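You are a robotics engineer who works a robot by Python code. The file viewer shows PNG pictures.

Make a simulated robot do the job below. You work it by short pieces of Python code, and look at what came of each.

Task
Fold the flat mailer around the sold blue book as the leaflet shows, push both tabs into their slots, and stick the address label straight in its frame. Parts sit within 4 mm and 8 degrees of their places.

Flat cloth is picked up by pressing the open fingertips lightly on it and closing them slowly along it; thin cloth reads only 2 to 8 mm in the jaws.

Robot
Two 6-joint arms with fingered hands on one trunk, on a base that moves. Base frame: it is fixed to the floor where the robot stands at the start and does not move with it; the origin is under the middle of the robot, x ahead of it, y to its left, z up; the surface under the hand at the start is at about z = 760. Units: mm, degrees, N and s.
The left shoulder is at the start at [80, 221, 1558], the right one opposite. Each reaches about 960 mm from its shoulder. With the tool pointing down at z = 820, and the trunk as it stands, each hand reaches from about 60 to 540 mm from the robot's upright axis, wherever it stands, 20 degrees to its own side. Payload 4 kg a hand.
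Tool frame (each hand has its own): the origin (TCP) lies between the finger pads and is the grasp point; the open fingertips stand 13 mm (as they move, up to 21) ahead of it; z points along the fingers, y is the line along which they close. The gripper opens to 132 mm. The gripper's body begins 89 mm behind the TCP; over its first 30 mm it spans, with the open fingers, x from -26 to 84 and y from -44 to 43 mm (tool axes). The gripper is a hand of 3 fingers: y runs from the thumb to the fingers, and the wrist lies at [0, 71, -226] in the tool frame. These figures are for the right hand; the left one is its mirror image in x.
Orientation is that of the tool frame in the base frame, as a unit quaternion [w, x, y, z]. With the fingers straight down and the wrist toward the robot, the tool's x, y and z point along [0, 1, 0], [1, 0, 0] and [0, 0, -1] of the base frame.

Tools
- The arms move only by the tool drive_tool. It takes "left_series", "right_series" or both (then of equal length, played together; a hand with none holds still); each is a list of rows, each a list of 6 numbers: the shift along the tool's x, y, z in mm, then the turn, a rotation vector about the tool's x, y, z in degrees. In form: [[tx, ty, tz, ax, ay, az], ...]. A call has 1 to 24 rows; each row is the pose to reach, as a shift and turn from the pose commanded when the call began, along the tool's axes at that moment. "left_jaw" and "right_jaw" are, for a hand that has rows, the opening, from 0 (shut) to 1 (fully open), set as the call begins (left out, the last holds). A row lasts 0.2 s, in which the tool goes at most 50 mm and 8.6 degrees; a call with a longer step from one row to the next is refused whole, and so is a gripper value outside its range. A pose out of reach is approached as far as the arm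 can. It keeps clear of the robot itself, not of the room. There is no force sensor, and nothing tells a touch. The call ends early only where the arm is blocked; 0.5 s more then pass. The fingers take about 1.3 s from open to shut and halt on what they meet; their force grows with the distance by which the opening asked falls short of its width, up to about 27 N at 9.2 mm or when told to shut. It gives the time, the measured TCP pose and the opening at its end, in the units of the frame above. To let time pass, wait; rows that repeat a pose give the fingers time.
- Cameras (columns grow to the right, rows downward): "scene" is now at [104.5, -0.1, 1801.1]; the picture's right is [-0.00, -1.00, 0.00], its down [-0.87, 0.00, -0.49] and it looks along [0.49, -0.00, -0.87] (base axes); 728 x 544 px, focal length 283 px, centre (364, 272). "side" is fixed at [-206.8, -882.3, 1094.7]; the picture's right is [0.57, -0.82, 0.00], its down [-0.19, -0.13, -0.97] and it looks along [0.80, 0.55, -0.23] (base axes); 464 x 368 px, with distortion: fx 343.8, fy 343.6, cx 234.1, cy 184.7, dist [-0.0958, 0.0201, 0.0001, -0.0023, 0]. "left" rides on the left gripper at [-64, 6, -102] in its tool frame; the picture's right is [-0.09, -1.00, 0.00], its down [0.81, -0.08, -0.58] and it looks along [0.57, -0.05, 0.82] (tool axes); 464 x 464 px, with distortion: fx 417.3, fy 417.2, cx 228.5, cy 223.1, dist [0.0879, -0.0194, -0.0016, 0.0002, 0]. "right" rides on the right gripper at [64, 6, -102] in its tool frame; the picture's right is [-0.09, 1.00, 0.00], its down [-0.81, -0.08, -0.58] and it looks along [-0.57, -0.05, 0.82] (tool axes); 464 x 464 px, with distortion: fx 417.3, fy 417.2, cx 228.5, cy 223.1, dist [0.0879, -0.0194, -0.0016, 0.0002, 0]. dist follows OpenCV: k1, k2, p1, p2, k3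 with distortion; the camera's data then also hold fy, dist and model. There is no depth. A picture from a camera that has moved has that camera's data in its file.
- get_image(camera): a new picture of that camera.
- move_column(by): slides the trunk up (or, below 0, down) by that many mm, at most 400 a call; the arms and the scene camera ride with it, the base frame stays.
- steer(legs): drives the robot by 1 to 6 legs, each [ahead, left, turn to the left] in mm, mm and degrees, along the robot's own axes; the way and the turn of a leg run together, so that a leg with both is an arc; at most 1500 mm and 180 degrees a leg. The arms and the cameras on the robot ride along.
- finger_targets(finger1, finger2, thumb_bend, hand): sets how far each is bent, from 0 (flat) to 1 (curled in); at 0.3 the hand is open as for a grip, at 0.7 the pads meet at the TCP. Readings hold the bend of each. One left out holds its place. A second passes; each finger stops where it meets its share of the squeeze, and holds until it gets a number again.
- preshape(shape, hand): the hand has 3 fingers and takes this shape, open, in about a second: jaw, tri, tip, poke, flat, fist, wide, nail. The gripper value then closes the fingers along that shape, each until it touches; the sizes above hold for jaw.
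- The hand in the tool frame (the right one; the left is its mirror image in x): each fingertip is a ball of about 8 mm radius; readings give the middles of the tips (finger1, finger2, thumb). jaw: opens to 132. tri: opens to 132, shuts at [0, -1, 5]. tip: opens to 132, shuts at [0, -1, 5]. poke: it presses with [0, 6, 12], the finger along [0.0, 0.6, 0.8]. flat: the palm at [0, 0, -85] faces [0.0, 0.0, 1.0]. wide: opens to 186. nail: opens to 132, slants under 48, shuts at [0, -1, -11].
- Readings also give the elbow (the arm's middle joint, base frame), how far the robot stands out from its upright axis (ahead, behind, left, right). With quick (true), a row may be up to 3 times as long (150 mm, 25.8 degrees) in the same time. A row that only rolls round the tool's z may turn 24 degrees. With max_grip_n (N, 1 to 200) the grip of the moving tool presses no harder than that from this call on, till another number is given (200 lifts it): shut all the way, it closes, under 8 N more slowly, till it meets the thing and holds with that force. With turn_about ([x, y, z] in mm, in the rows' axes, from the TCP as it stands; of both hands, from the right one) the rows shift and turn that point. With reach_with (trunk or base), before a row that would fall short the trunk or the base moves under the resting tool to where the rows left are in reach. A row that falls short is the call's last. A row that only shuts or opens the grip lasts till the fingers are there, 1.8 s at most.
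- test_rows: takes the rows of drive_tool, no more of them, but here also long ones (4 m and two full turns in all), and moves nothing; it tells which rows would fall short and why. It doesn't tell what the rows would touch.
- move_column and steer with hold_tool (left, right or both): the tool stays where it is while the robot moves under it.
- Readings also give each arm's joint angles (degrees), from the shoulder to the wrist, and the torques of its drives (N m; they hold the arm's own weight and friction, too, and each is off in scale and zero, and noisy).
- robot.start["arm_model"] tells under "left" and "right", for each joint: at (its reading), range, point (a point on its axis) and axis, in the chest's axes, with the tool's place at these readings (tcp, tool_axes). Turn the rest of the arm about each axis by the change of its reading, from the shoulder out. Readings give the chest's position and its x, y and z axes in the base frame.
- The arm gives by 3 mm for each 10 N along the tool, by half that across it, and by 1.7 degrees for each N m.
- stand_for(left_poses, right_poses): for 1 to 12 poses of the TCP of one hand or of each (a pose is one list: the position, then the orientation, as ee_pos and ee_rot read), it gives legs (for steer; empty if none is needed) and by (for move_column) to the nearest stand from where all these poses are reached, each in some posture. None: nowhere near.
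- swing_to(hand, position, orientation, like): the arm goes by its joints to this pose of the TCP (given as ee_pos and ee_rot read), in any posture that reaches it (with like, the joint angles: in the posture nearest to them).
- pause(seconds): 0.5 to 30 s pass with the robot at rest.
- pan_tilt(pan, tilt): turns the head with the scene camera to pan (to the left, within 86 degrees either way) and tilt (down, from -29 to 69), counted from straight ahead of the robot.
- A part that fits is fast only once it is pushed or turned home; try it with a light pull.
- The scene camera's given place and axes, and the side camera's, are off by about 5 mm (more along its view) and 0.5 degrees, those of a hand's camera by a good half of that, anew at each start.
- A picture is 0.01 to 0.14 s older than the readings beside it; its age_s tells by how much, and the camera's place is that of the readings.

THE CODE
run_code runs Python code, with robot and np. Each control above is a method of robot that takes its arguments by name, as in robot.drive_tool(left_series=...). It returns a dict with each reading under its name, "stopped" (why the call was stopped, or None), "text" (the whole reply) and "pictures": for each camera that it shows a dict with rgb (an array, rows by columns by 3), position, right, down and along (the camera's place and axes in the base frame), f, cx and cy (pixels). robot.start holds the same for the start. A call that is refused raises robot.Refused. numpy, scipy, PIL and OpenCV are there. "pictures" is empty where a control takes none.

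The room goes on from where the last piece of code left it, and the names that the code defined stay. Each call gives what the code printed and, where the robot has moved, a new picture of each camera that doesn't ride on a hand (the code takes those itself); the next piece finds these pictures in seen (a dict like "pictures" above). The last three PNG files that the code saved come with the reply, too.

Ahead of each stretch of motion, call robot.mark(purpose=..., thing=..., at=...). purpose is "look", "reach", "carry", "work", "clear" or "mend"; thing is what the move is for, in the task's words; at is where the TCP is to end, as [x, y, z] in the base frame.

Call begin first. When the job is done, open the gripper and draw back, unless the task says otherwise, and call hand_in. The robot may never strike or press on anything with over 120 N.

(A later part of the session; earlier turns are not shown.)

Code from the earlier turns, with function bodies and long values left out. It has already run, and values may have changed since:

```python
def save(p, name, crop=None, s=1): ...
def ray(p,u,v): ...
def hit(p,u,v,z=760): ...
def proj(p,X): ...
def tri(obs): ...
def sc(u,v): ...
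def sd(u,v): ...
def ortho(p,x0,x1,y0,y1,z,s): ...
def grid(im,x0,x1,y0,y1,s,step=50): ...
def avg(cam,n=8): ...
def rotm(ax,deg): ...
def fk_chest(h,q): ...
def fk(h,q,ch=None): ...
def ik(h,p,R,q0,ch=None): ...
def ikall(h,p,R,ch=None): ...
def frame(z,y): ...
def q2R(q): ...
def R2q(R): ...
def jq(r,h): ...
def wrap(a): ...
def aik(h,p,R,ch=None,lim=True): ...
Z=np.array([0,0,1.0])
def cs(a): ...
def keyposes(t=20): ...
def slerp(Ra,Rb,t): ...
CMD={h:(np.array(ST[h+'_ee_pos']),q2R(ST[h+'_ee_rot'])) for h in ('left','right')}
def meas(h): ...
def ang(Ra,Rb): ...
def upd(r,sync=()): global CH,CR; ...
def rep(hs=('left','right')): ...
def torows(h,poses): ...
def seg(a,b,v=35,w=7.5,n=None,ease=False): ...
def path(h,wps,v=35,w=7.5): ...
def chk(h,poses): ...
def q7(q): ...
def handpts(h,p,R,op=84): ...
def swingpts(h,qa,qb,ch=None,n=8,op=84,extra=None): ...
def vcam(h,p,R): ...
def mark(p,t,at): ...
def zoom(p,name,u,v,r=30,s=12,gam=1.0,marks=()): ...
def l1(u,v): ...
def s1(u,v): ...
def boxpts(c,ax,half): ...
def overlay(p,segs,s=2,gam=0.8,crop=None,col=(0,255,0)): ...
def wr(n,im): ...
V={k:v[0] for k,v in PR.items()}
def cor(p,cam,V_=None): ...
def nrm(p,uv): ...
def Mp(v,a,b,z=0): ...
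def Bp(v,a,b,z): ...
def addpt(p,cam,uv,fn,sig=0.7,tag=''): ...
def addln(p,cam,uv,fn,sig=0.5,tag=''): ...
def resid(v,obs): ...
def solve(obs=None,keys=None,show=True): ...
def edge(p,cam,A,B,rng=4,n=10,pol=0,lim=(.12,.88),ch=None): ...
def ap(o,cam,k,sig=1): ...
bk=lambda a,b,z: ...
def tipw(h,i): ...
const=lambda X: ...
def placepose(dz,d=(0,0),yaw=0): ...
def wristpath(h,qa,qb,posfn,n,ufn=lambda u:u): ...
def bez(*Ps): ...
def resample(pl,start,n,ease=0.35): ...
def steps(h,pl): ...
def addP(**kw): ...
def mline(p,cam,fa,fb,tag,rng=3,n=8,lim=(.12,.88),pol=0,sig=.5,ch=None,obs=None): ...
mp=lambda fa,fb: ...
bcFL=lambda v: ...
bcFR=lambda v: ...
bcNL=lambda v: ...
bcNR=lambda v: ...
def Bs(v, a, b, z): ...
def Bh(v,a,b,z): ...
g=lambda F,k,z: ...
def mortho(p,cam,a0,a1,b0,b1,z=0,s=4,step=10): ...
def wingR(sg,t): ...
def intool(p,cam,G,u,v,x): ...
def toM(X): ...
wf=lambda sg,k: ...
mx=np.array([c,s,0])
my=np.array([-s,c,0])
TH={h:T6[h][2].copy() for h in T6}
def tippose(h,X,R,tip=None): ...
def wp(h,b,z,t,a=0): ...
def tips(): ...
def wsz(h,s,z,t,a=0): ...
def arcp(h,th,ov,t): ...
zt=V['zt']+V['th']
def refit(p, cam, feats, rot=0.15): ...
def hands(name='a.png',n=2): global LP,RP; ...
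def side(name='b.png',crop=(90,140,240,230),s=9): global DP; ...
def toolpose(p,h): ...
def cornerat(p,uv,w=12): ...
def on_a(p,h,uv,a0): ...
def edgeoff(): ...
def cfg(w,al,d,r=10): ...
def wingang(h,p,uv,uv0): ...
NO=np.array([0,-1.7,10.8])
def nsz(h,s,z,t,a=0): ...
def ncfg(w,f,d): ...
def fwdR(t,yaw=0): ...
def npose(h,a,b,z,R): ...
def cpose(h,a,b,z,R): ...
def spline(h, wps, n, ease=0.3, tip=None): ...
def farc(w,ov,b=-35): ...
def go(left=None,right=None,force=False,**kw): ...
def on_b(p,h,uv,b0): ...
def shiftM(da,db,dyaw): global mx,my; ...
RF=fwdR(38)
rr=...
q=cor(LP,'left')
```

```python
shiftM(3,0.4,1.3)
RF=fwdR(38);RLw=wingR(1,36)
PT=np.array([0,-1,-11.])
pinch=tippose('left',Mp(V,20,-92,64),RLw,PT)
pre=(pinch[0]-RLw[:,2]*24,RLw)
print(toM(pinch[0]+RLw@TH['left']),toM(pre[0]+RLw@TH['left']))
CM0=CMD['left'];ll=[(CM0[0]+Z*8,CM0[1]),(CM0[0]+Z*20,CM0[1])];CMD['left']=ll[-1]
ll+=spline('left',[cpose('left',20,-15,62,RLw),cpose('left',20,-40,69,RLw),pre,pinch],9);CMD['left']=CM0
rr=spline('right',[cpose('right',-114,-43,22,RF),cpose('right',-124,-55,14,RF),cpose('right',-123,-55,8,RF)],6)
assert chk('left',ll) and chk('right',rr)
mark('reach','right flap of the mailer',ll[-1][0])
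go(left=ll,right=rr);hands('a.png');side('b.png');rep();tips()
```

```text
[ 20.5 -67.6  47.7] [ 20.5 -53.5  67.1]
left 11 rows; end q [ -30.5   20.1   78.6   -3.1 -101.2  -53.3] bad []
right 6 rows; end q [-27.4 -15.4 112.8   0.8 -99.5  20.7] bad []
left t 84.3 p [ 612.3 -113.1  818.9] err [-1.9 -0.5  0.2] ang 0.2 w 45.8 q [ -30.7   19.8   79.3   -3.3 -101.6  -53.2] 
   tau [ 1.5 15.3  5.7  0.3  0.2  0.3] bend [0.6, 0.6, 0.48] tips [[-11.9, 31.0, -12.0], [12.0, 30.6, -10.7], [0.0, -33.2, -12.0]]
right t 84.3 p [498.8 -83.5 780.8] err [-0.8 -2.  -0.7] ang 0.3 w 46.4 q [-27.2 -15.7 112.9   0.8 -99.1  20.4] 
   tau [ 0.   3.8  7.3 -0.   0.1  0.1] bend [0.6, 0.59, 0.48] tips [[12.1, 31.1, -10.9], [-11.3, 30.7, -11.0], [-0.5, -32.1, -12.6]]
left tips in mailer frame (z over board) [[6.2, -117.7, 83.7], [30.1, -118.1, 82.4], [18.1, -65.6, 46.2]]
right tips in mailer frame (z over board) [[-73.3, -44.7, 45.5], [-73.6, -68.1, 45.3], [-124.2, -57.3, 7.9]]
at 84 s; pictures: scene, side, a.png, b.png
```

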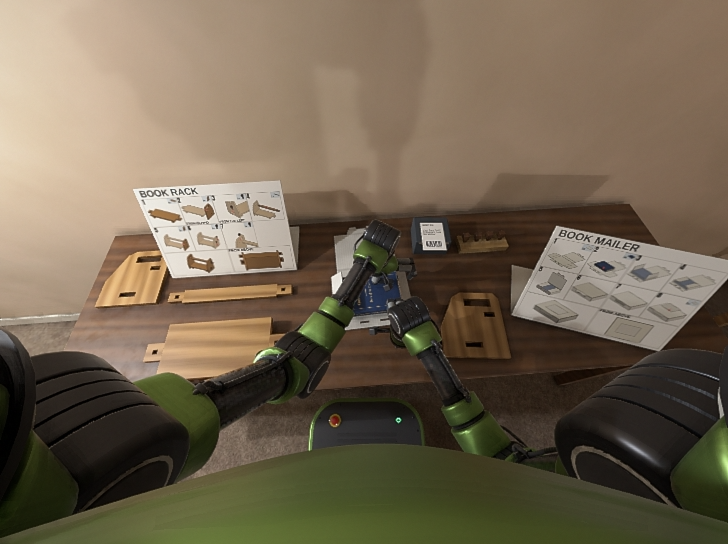

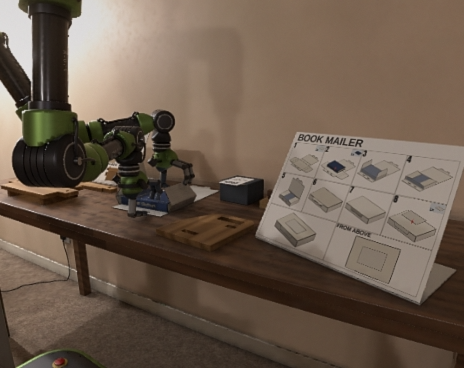

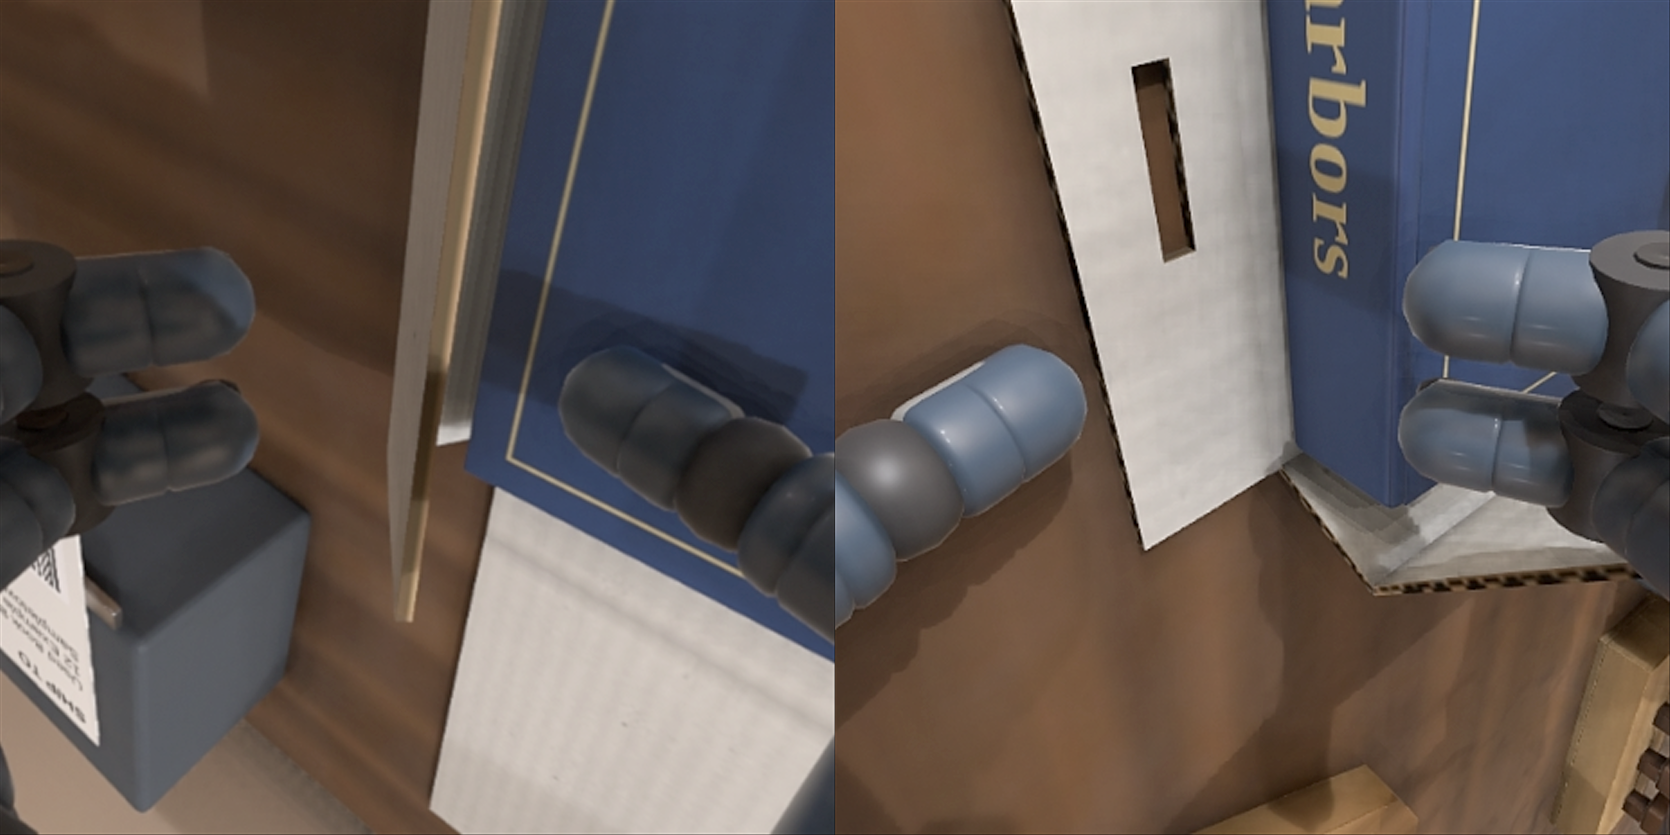

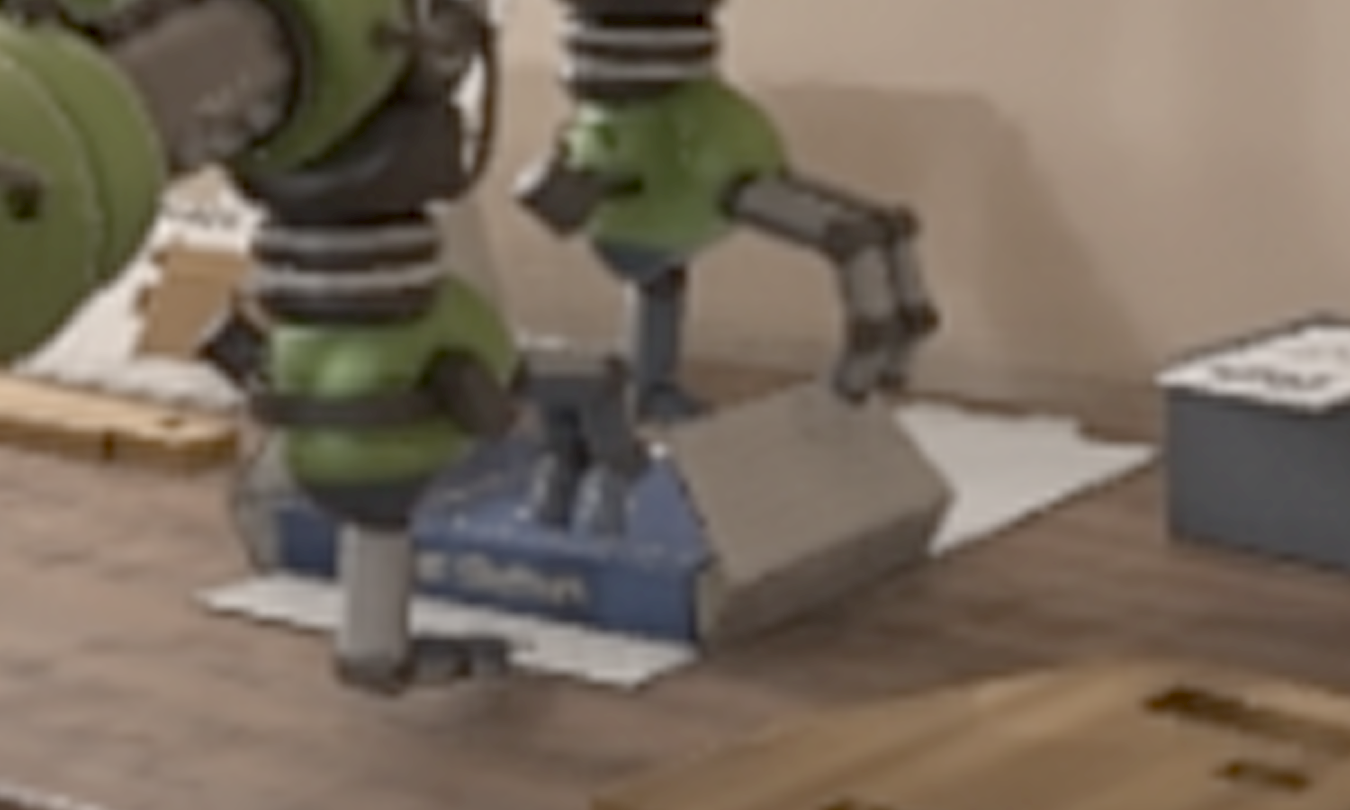

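```python
def about(pose,pt,axis,deg):
    Rr=rotm(axis,deg);return (pt+Rr@(pose[0]-pt),Rr@pose[1])
LPflap=LP
mark('work','right flap of the mailer',about(pinch,Mp(V,0,105.5,-2),mx,-9)[0])
go(left=[CMD['left']],left_jaw=0.0,max_grip_n=18)
rep(['left'])
ll=[about(pinch,Mp(V,0,105.5,-2),mx,-g_) for g_ in (1.5,4,6.5,8.5,9.5)]
assert chk('left',ll)
go(left=ll);hands('a.png');side('b.png');rep();tips()
```

```text
left t 86.9 p [ 613.2 -113.5  819.6] err [-1.  -0.9  0.9] ang 0.2 w 0.3 q [ -30.7   19.8   79.2   -3.3 -101.4  -53.2] 
   tau [ 2.3 14.9  6.5  0.2  0.1  0.3] bend [0.75, 0.75, 0.59] tips [[-11.9, 7.2, -12.4], [12.1, 7.0, -12.3], [0.0, -7.1, -13.2]]
left 5 rows; end q [ -26.1   15.5   88.4    4.8 -101.   -56.1] bad []
left t 88.5 p [ 613.  -101.9  852.1] err [ 0.3 -1.6  0.4] ang 0.1 w 0.3 q [ -26.1   15.7   88.     4.7 -100.6  -56.2] 
   tau [ 1.7 14.9  7.5  1.   0.1  0.1] bend [0.75, 0.75, 0.59] tips [[-12.3, 7.5, -10.8], [12.5, 7.1, -10.8], [0.0, -7.1, -13.2]]
right t 88.5 p [498.4 -83.5 781.3] err [-1.2 -2.  -0.2] ang 0.3 w 46.2 q [-27.4 -15.8 113.2   0.7 -99.   20.5] 
   tau [ 0.3  3.9  6.8 -0.2  0.2  0.2] bend [0.6, 0.6, 0.48] tips [[12.1, 31.1, -10.9], [-11.3, 30.0, -11.5], [-0.5, -32.1, -12.6]]
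left tips in mailer frame (z over board) [[7.8, -86.1, 102.0], [32.6, -85.8, 101.7], [20.1, -74.2, 93.2]]
right tips in mailer frame (z over board) [[-73.8, -44.6, 46.0], [-74.9, -68.0, 45.8], [-124.6, -57.3, 8.4]]
at 89 s; pictures: scene, side, a.png, b.png
```

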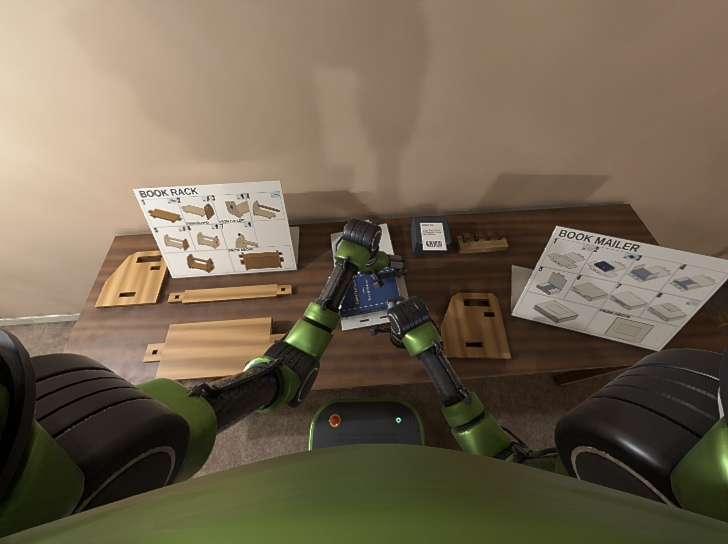

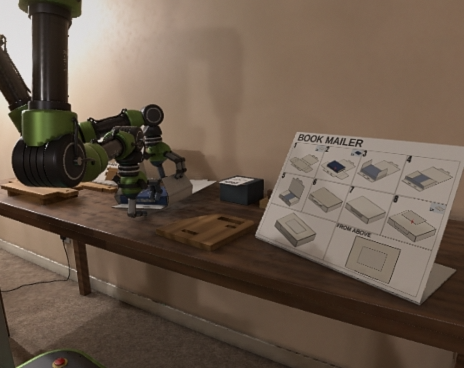

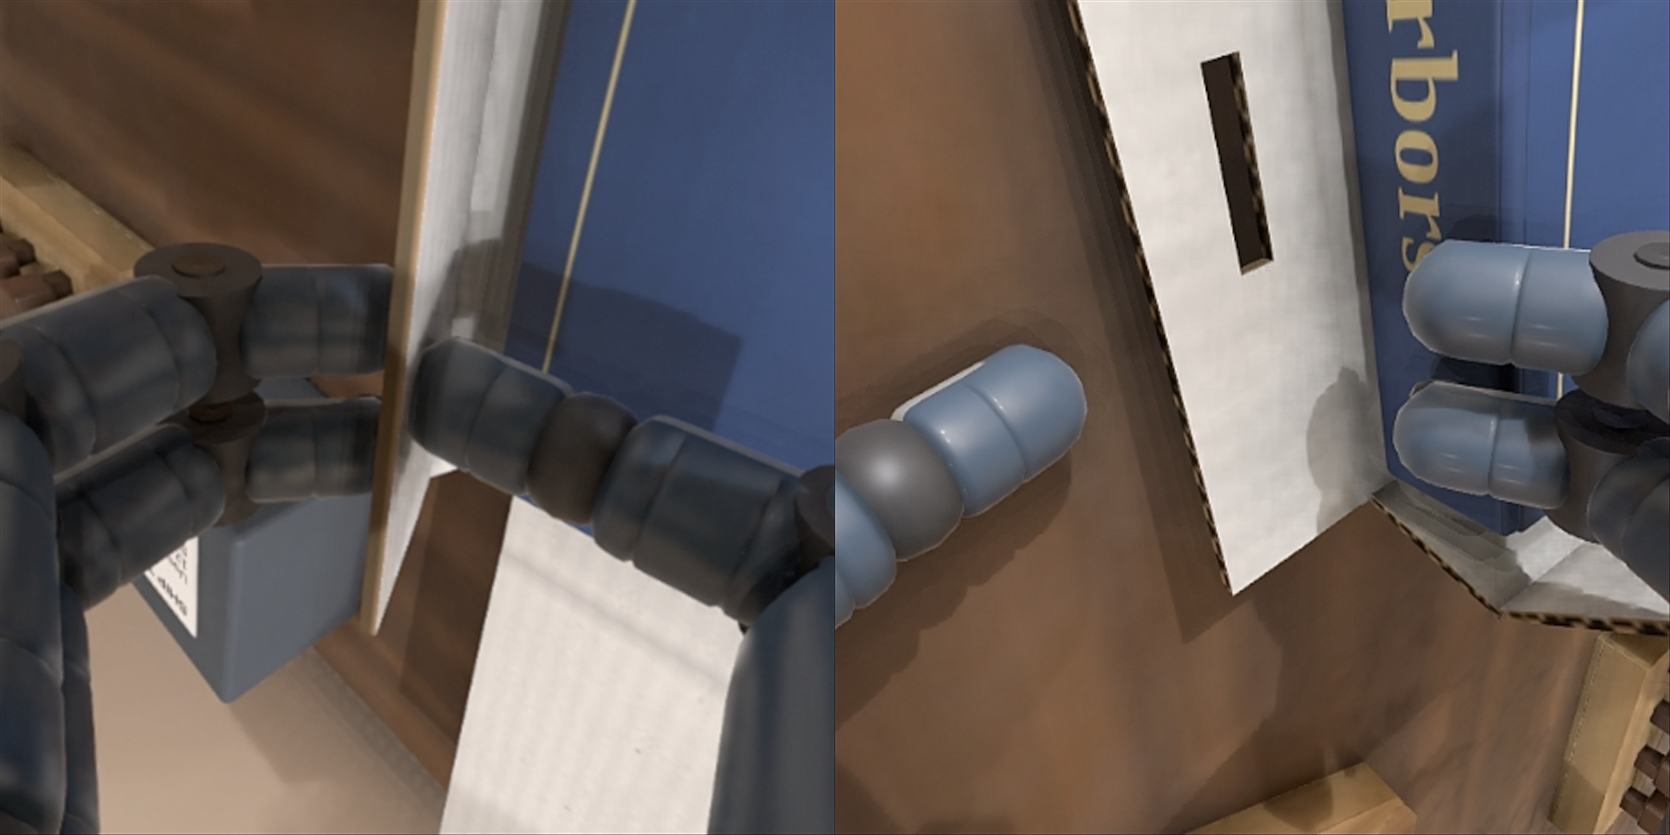

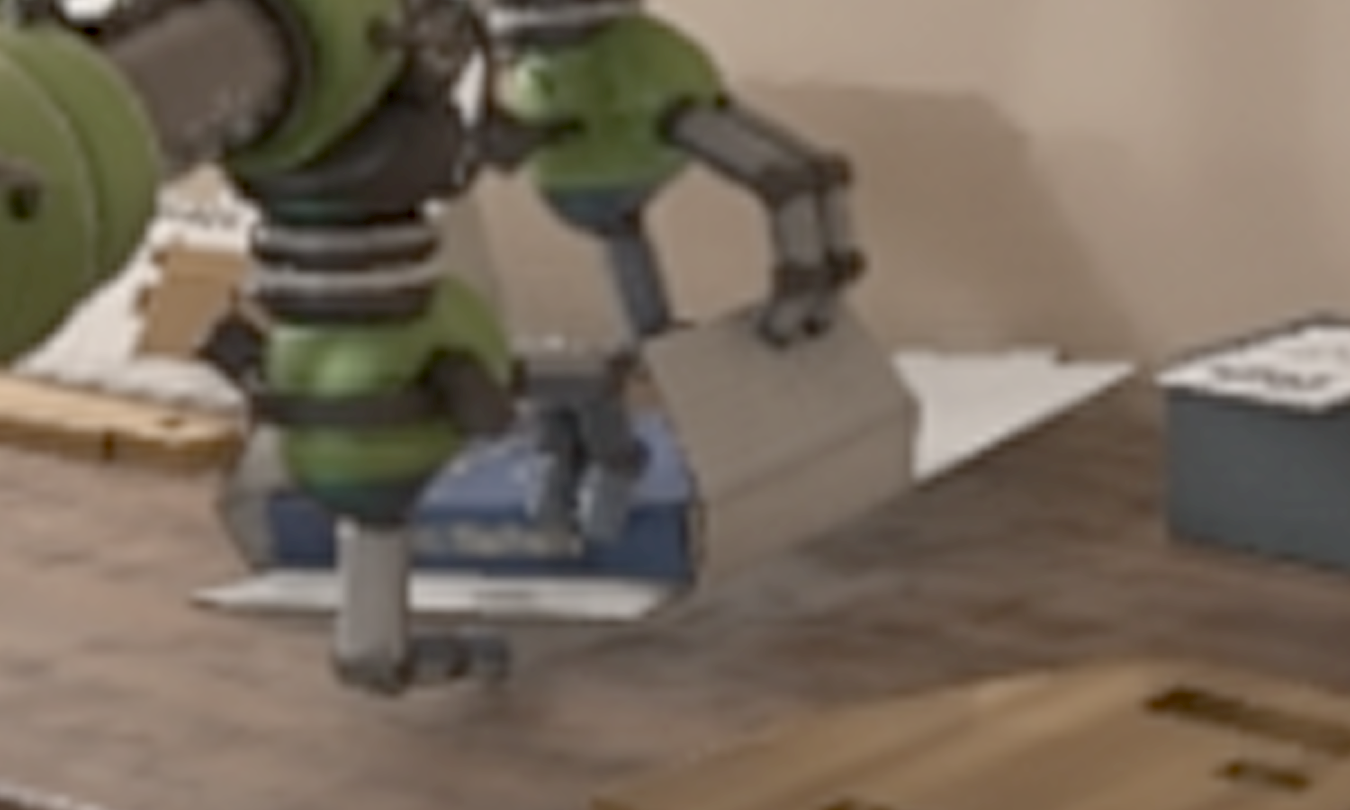

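```python
for nm,uv,b0 in (('corner',(1233,596),-101),('slot',(1201,62),-15.5),('slot',(1241,275),-44.5),('slot',(1274,261),-44.5)):
    print(nm,on_b(RP,'right',((uv[0]-835)/1.8,uv[1]/1.8),b0),on_a(RP,'right',((uv[0]-835)/1.8,uv[1]/1.8),{'corner':-106.3}.get(nm,-91 if uv[0]<1250 else -85)))
RB=rotm(my,-15)@wingR(-1,40)
print('tool z',RB[:,2])
rr=spline('right',[cpose('right',-136,-66,17,slerp(RF,RB,.15)),cpose('right',-134,-86,17,slerp(RF,RB,.75)),cpose('right',-125,-90,9.5,RB)],14,0.25)
print(steps('right',rr));assert chk('right',rr)
mark('reach','front wall of the mailer',rr[-1][0])
go(right=rr);hands('a.png');side('b.png');rep();tips()
```

```text
corner [-100.5 -101.    23.4] [-106.3  -88.    33.1]
slot [-85.6 -15.5  10.6] [-91.  -13.7  18.6]
slot [-86.7 -44.5  16.4] [-91.  -40.9  22.5]
slot [-80.1 -44.5  16.4] [-85.  -40.9  22.7]
tool z [ 0.1  0.7 -0.7]
(np.float64(8.502487521893322), np.float64(7.3161125183650615))
right 14 rows; end q [ -8.1 -20.4 115.6  -0.4 -80.3 -88.7] bad []
left t 92.4 p [ 613.2 -101.6  852.3] err [ 0.5 -1.3  0.6] ang 0.1 w 0.3 q [ -26.    15.7   88.     4.8 -100.6  -56.3] 
   tau [ 2.8 15.5  7.8  0.6  0.2  0.3] bend [0.75, 0.75, 0.59] tips [[-12.3, 7.5, -10.8], [12.5, 7.1, -10.8], [0.1, -8.5, -12.6]]
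right t 92.4 p [462.2 -89.2 783.2] err [ 0.1 -0.6 -0.5] ang 0.2 w 46.6 q [ -8.  -20.1 114.9  -0.2 -79.7 -88.6] 
   tau [-0.3  2.7  7.8  0.1  0.   0.2] bend [0.6, 0.6, 0.48] tips [[12.1, 31.1, -10.9], [-12.5, 31.0, -10.7], [-0.5, -32.1, -12.6]]
left tips in mailer frame (z over board) [[8.1, -85.8, 102.2], [32.9, -85.5, 101.9], [20.4, -73.3, 92.0]]
right tips in mailer frame (z over board) [[-147.2, -41.3, 44.4], [-123.3, -41.3, 50.6], [-124.8, -90.7, 9.6]]
at 92 s; pictures: scene, side, a.png, b.png
```

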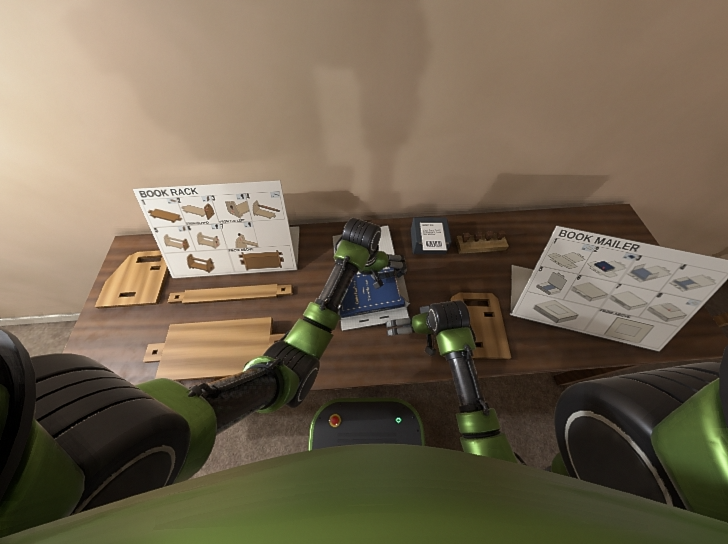

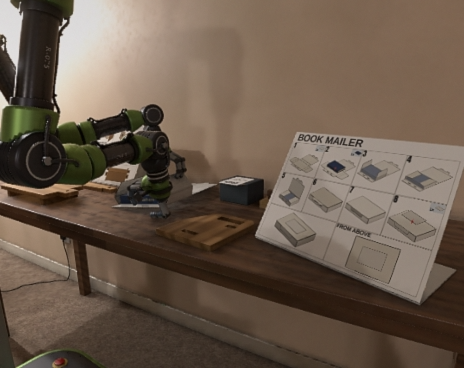

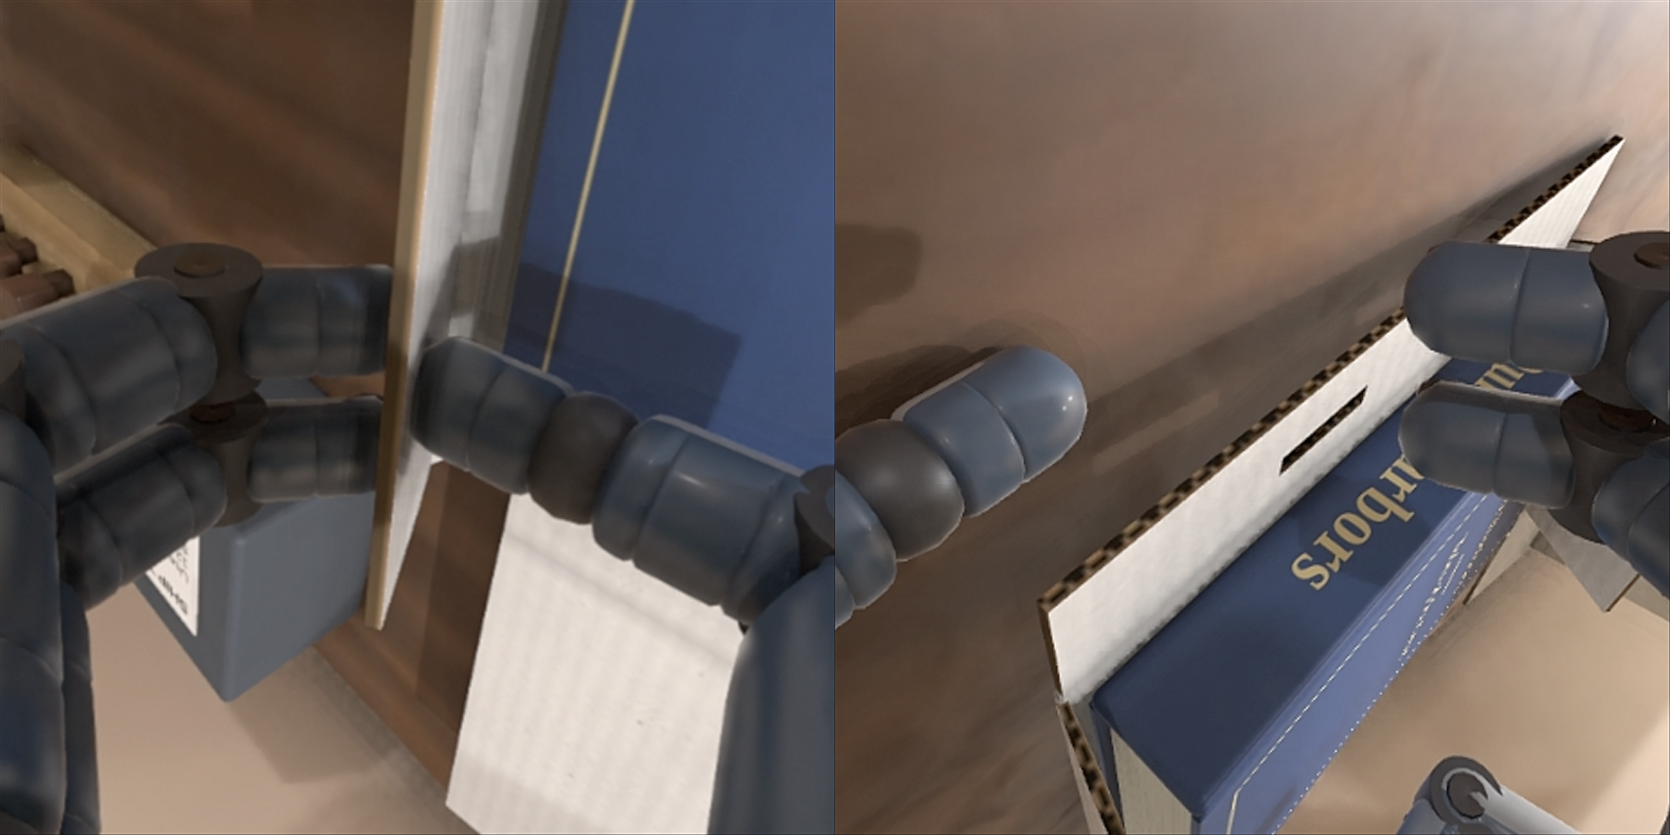

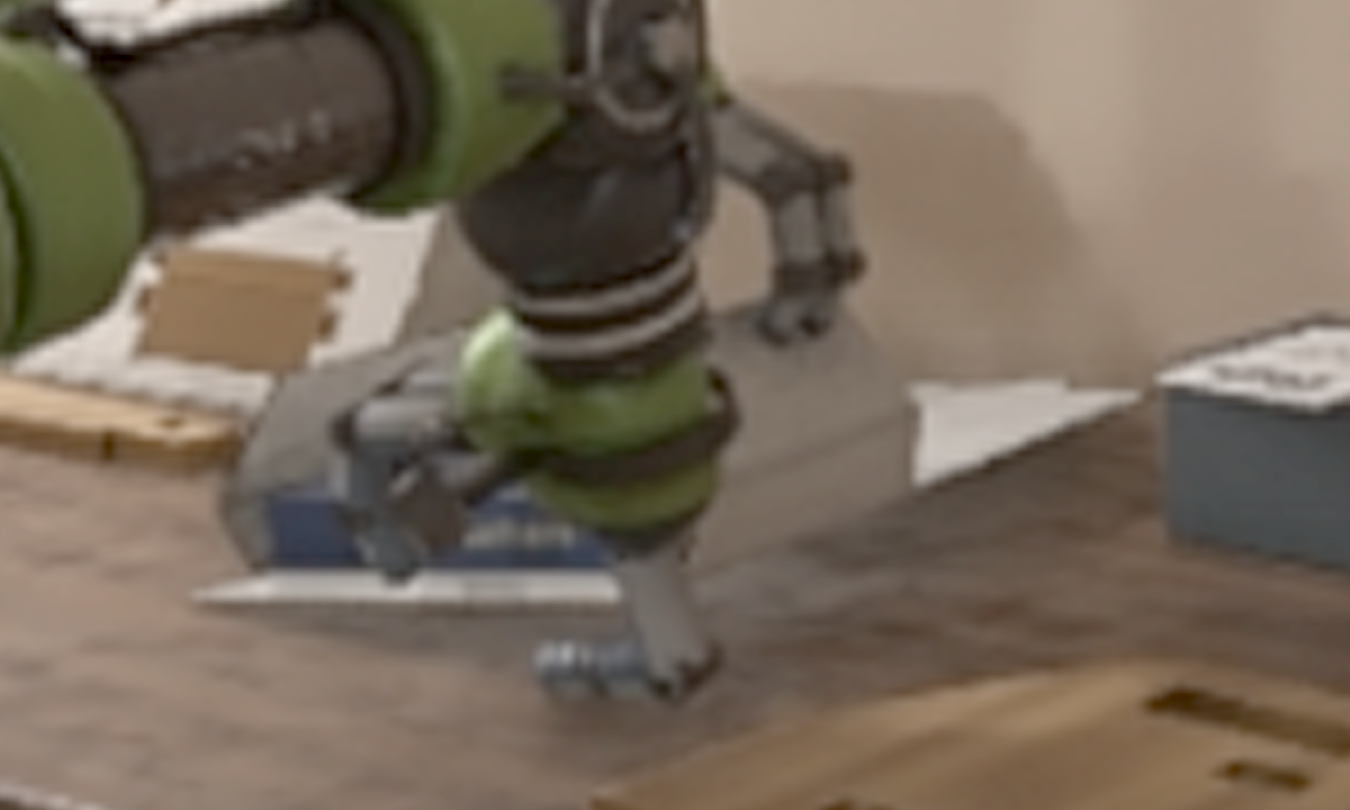

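```python
q=cor(RP,'right')
A=hit(q,(1623-835)/1.8,141/1.8,zt);print('left corner',toM(A))
o,d=ray(q,(1050-835)/1.8,612/1.8)
for b0 in (-98,-100,-102,-104,-106):
    X=o+d*(b0-toM(o)[1])/(d@my);print(b0,toM(X),np.linalg.norm(X-A).round(1))
print(toM(tri([(q,(1050-835)/1.8,612/1.8),(cor(DP,'side'),90+640/9,140+604/9)])[0]))
for uv in ((1283,475),(1362,402),(1280,460),(1367,386)):
    print([on_a(RP,'right',((uv[0]-835)/1.8,uv[1]/1.8),a0) for a0 in ((-85,-80) if uv in ((1283,475),(1362,402)) else (-91,-86))])
```

```text
left corner [-106.8  104.     0. ]
-98 [-95.2 -98.   22.7] 203.6
-100 [-106.2 -100.    28.5] 206.0
-102 [-117.3 -102.    34.2] 209.1
-104 [-128.4 -104.    40. ] 212.9
-106 [-139.4 -106.    45.7] 217.4
[-89.9 -97.4  21.5]
[array([-85. , -43.1,  20. ]), array([-80. , -40. ,  17.5])]
[array([-85. , -14.1,  15.3]), array([-80. ,  -9.9,  12.6])]
[array([-91. , -44.7,  19.8]), array([-86. , -41.5,  17.1])]
[array([-91. , -14.7,  15.8]), array([-86. , -10.3,  13. ])]
at 92 s; pictures: none, as the robot has not moved
```

```python
rr=[cpose('right',a,-89,9,RB) for a in (-118,-109,-102,-99)]
ll=[CMD['left']]*3+[about(pinch,Mp(V,0,105.5,-2),mx,-g_) for g_ in (9,7.5,6,5.2)]
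mark('work','front wall of the mailer',rr[-1][0])
go(left=ll,right=rr)
hands('a.png')
p0=CMD['left'];n0=toM(p0[0]+p0[1]@(TH['left']+NO));print(n0)
RLp=wingR(1,35)
ll=[p0,p0]+[npose('left',16,b,z,slerp(p0[1],RLp,u)) for b,z,u in ((-64,50,.2),(-65,43,.4),(-66.5,36,.6),(-68,29,.8),(-69,22,1),(-69,16,1))]
assert chk('left',ll)
go(left=ll,left_jaw=46/132,max_grip_n=200);hands('b.png');side('c.png');rep();tips()
```

```text
[ 20.5 -68.3  53.9]
left 8 rows; end q [-31.   19.1  76.8  -3.9 -99.  -52.7] bad []
left t 97.7 p [ 611.2 -108.2  806.3] err [ 1.9  1.6 10. ] ang 0.7 w 42.9 q [ -31.1   19.8   77.1   -4.7 -100.1  -52.7] 
   tau [ 0.8  7.6 -0.2  0.1  0.7  0.5] bend [0.6, 0.6, 0.48] tips [[-11.4, 30.4, -11.7], [11.8, 31.3, -11.4], [0.1, -24.2, -15.9]]
right t 97.7 p [487.  -84.4 780.3] err [-0.8  0.2 -2.9] ang 0.7 w 47.3 q [ -7.7 -15.9 111.2   0.4 -80.3 -88.9] 
   tau [-0.8  5.9  9.6  0.8  0.3  0.1] bend [0.6, 0.6, 0.48] tips [[12.1, 31.1, -10.9], [-12.5, 31.0, -10.7], [-0.2, -32.9, -12.4]]
left tips in mailer frame (z over board) [[6.1, -113.1, 70.0], [29.3, -114.0, 70.4], [17.6, -65.6, 42.7]]
right tips in mailer frame (z over board) [[-121.8, -39.6, 41.7], [-98.0, -39.7, 47.8], [-99.9, -89.3, 5.7]]
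at 98 s; pictures: scene, side, a.png, b.png, c.png
```

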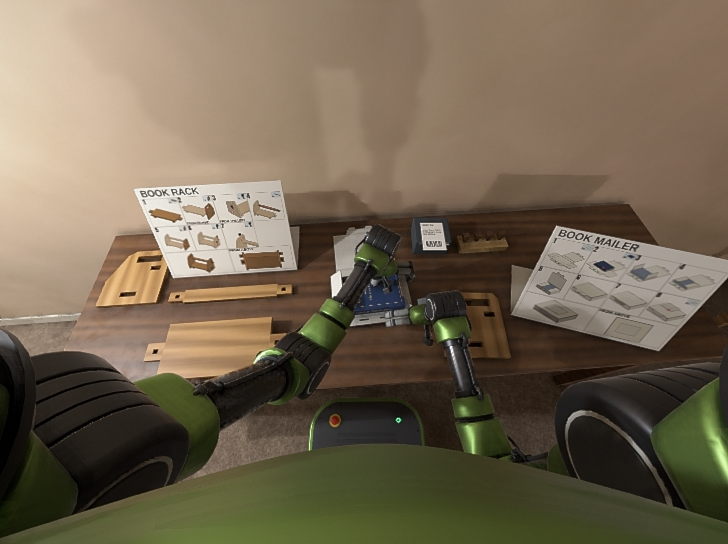

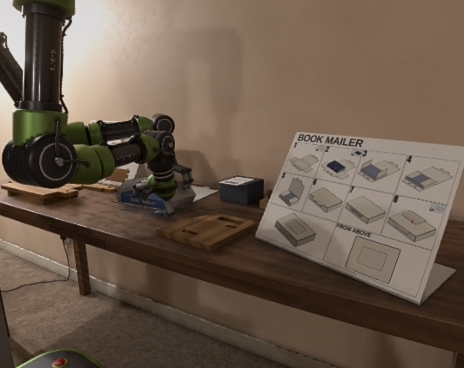

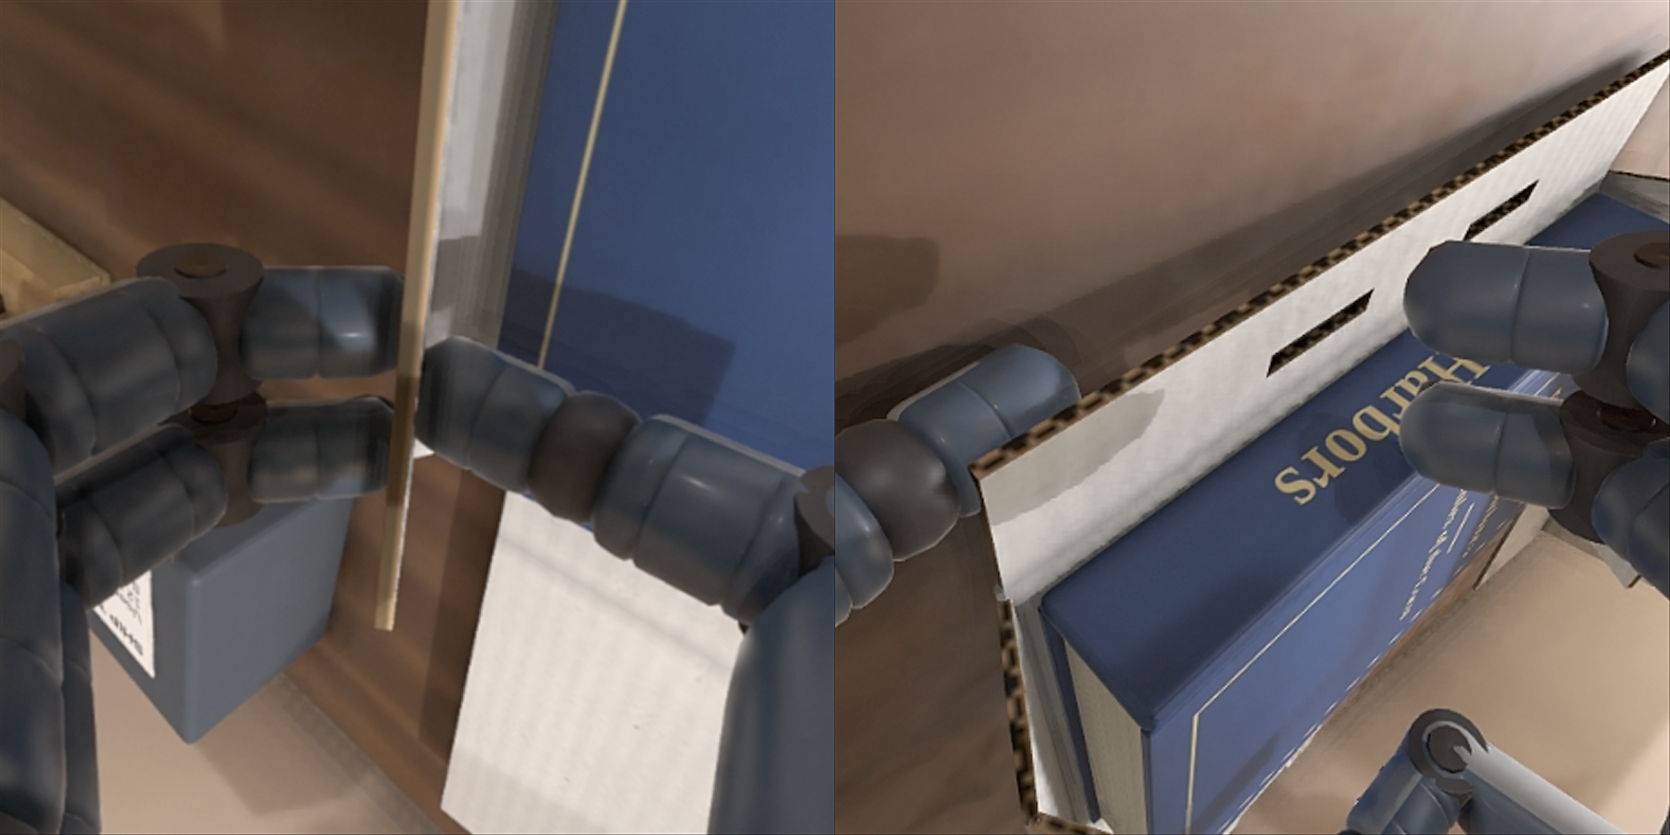

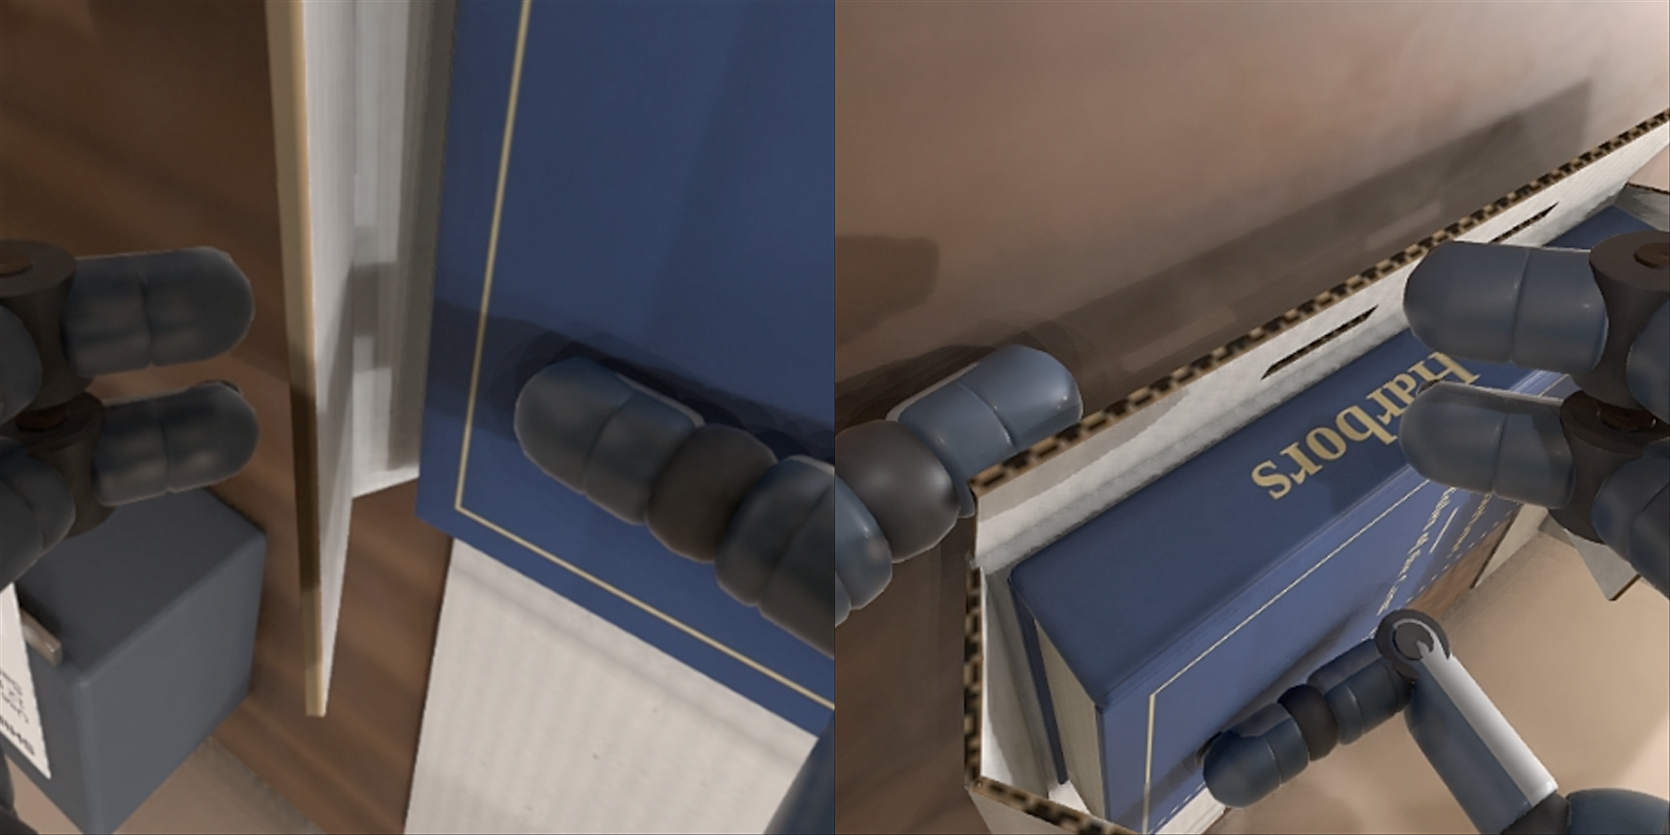

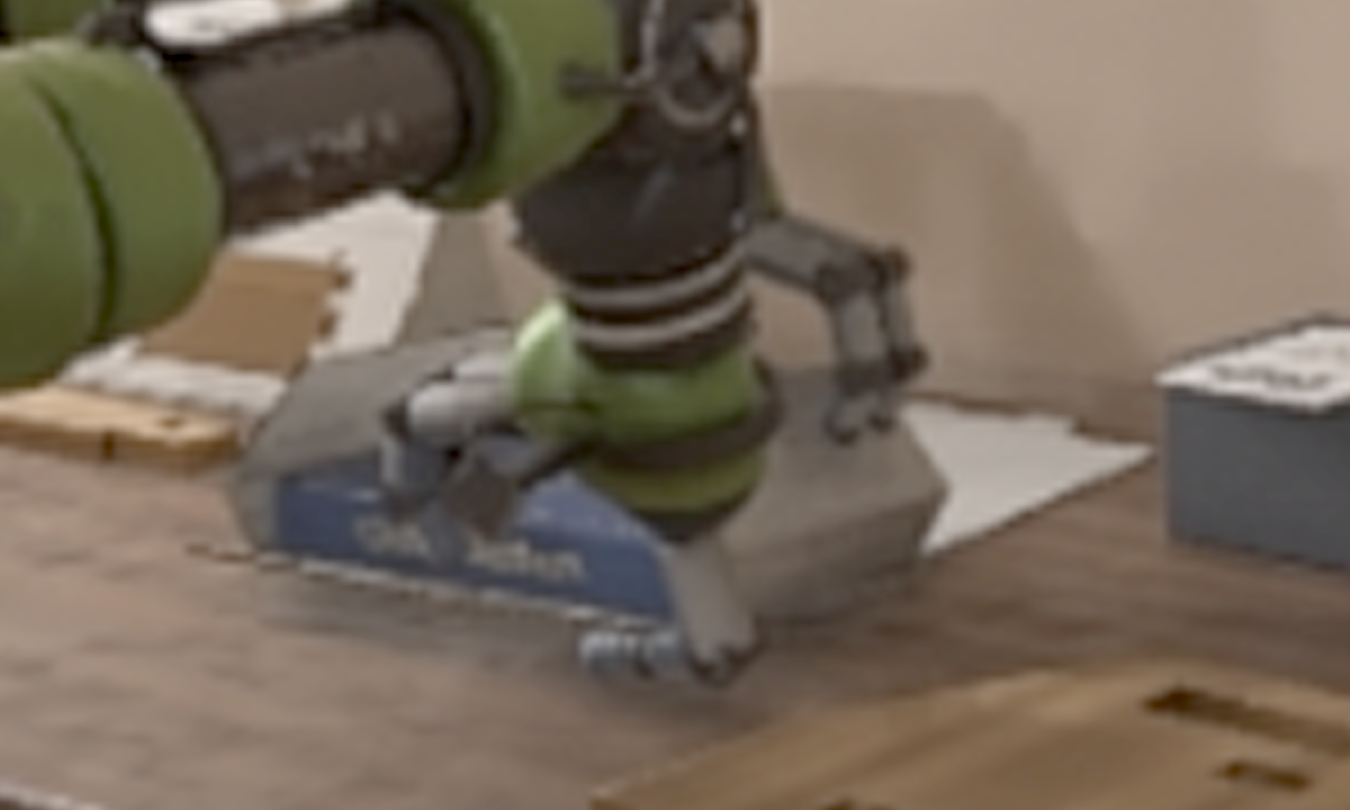

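```python
ll=[npose('left',a,-69,z,RLp) for a,z in ((15,12),(14,9))]
rr=[CMD['right']]+[cpose('right',a,-89,z,RB) for a,z in ((-97.5,10),(-94.5,12),(-91.5,14.5))]
mark('work','front wall of the mailer',rr[-1][0])
go(left=ll,right=rr);hands('a.png');side('b.png');rep();tips()
```

```text
left t 99.1 p [ 609.7 -111.3  805.8] err [ 2.4 -1.3 16.5] ang 1.4 w 44.3 q [ -31.5   20.    76.7   -5.2 -100.2  -52.3] 
   tau [ 2.5 -0.3 -4.7 -0.9 -0.2  0.5] bend [0.6, 0.6, 0.48] tips [[-11.4, 30.4, -11.7], [11.8, 31.3, -11.4], [-0.4, -27.0, -13.3]]
right t 99.1 p [491.5 -83.4 786.4] err [-3.7  0.3 -2.3] ang 1.0 w 47.9 q [ -7.7 -15.1 111.1   0.5 -81.6 -88.5] 
   tau [-0.7 10.8 12.2  1.   1.7  0.5] bend [0.6, 0.6, 0.48] tips [[12.1, 31.1, -10.9], [-12.5, 31.0, -10.7], [-0.5, -31.9, -11.2]]
left tips in mailer frame (z over board) [[4.1, -116.3, 69.3], [27.3, -117.2, 69.7], [15.3, -67.6, 38.8]]
right tips in mailer frame (z over board) [[-117.1, -39.2, 48.0], [-93.2, -39.4, 54.0], [-95.1, -87.3, 11.5]]
at 99 s; pictures: scene, side, a.png, b.png
```

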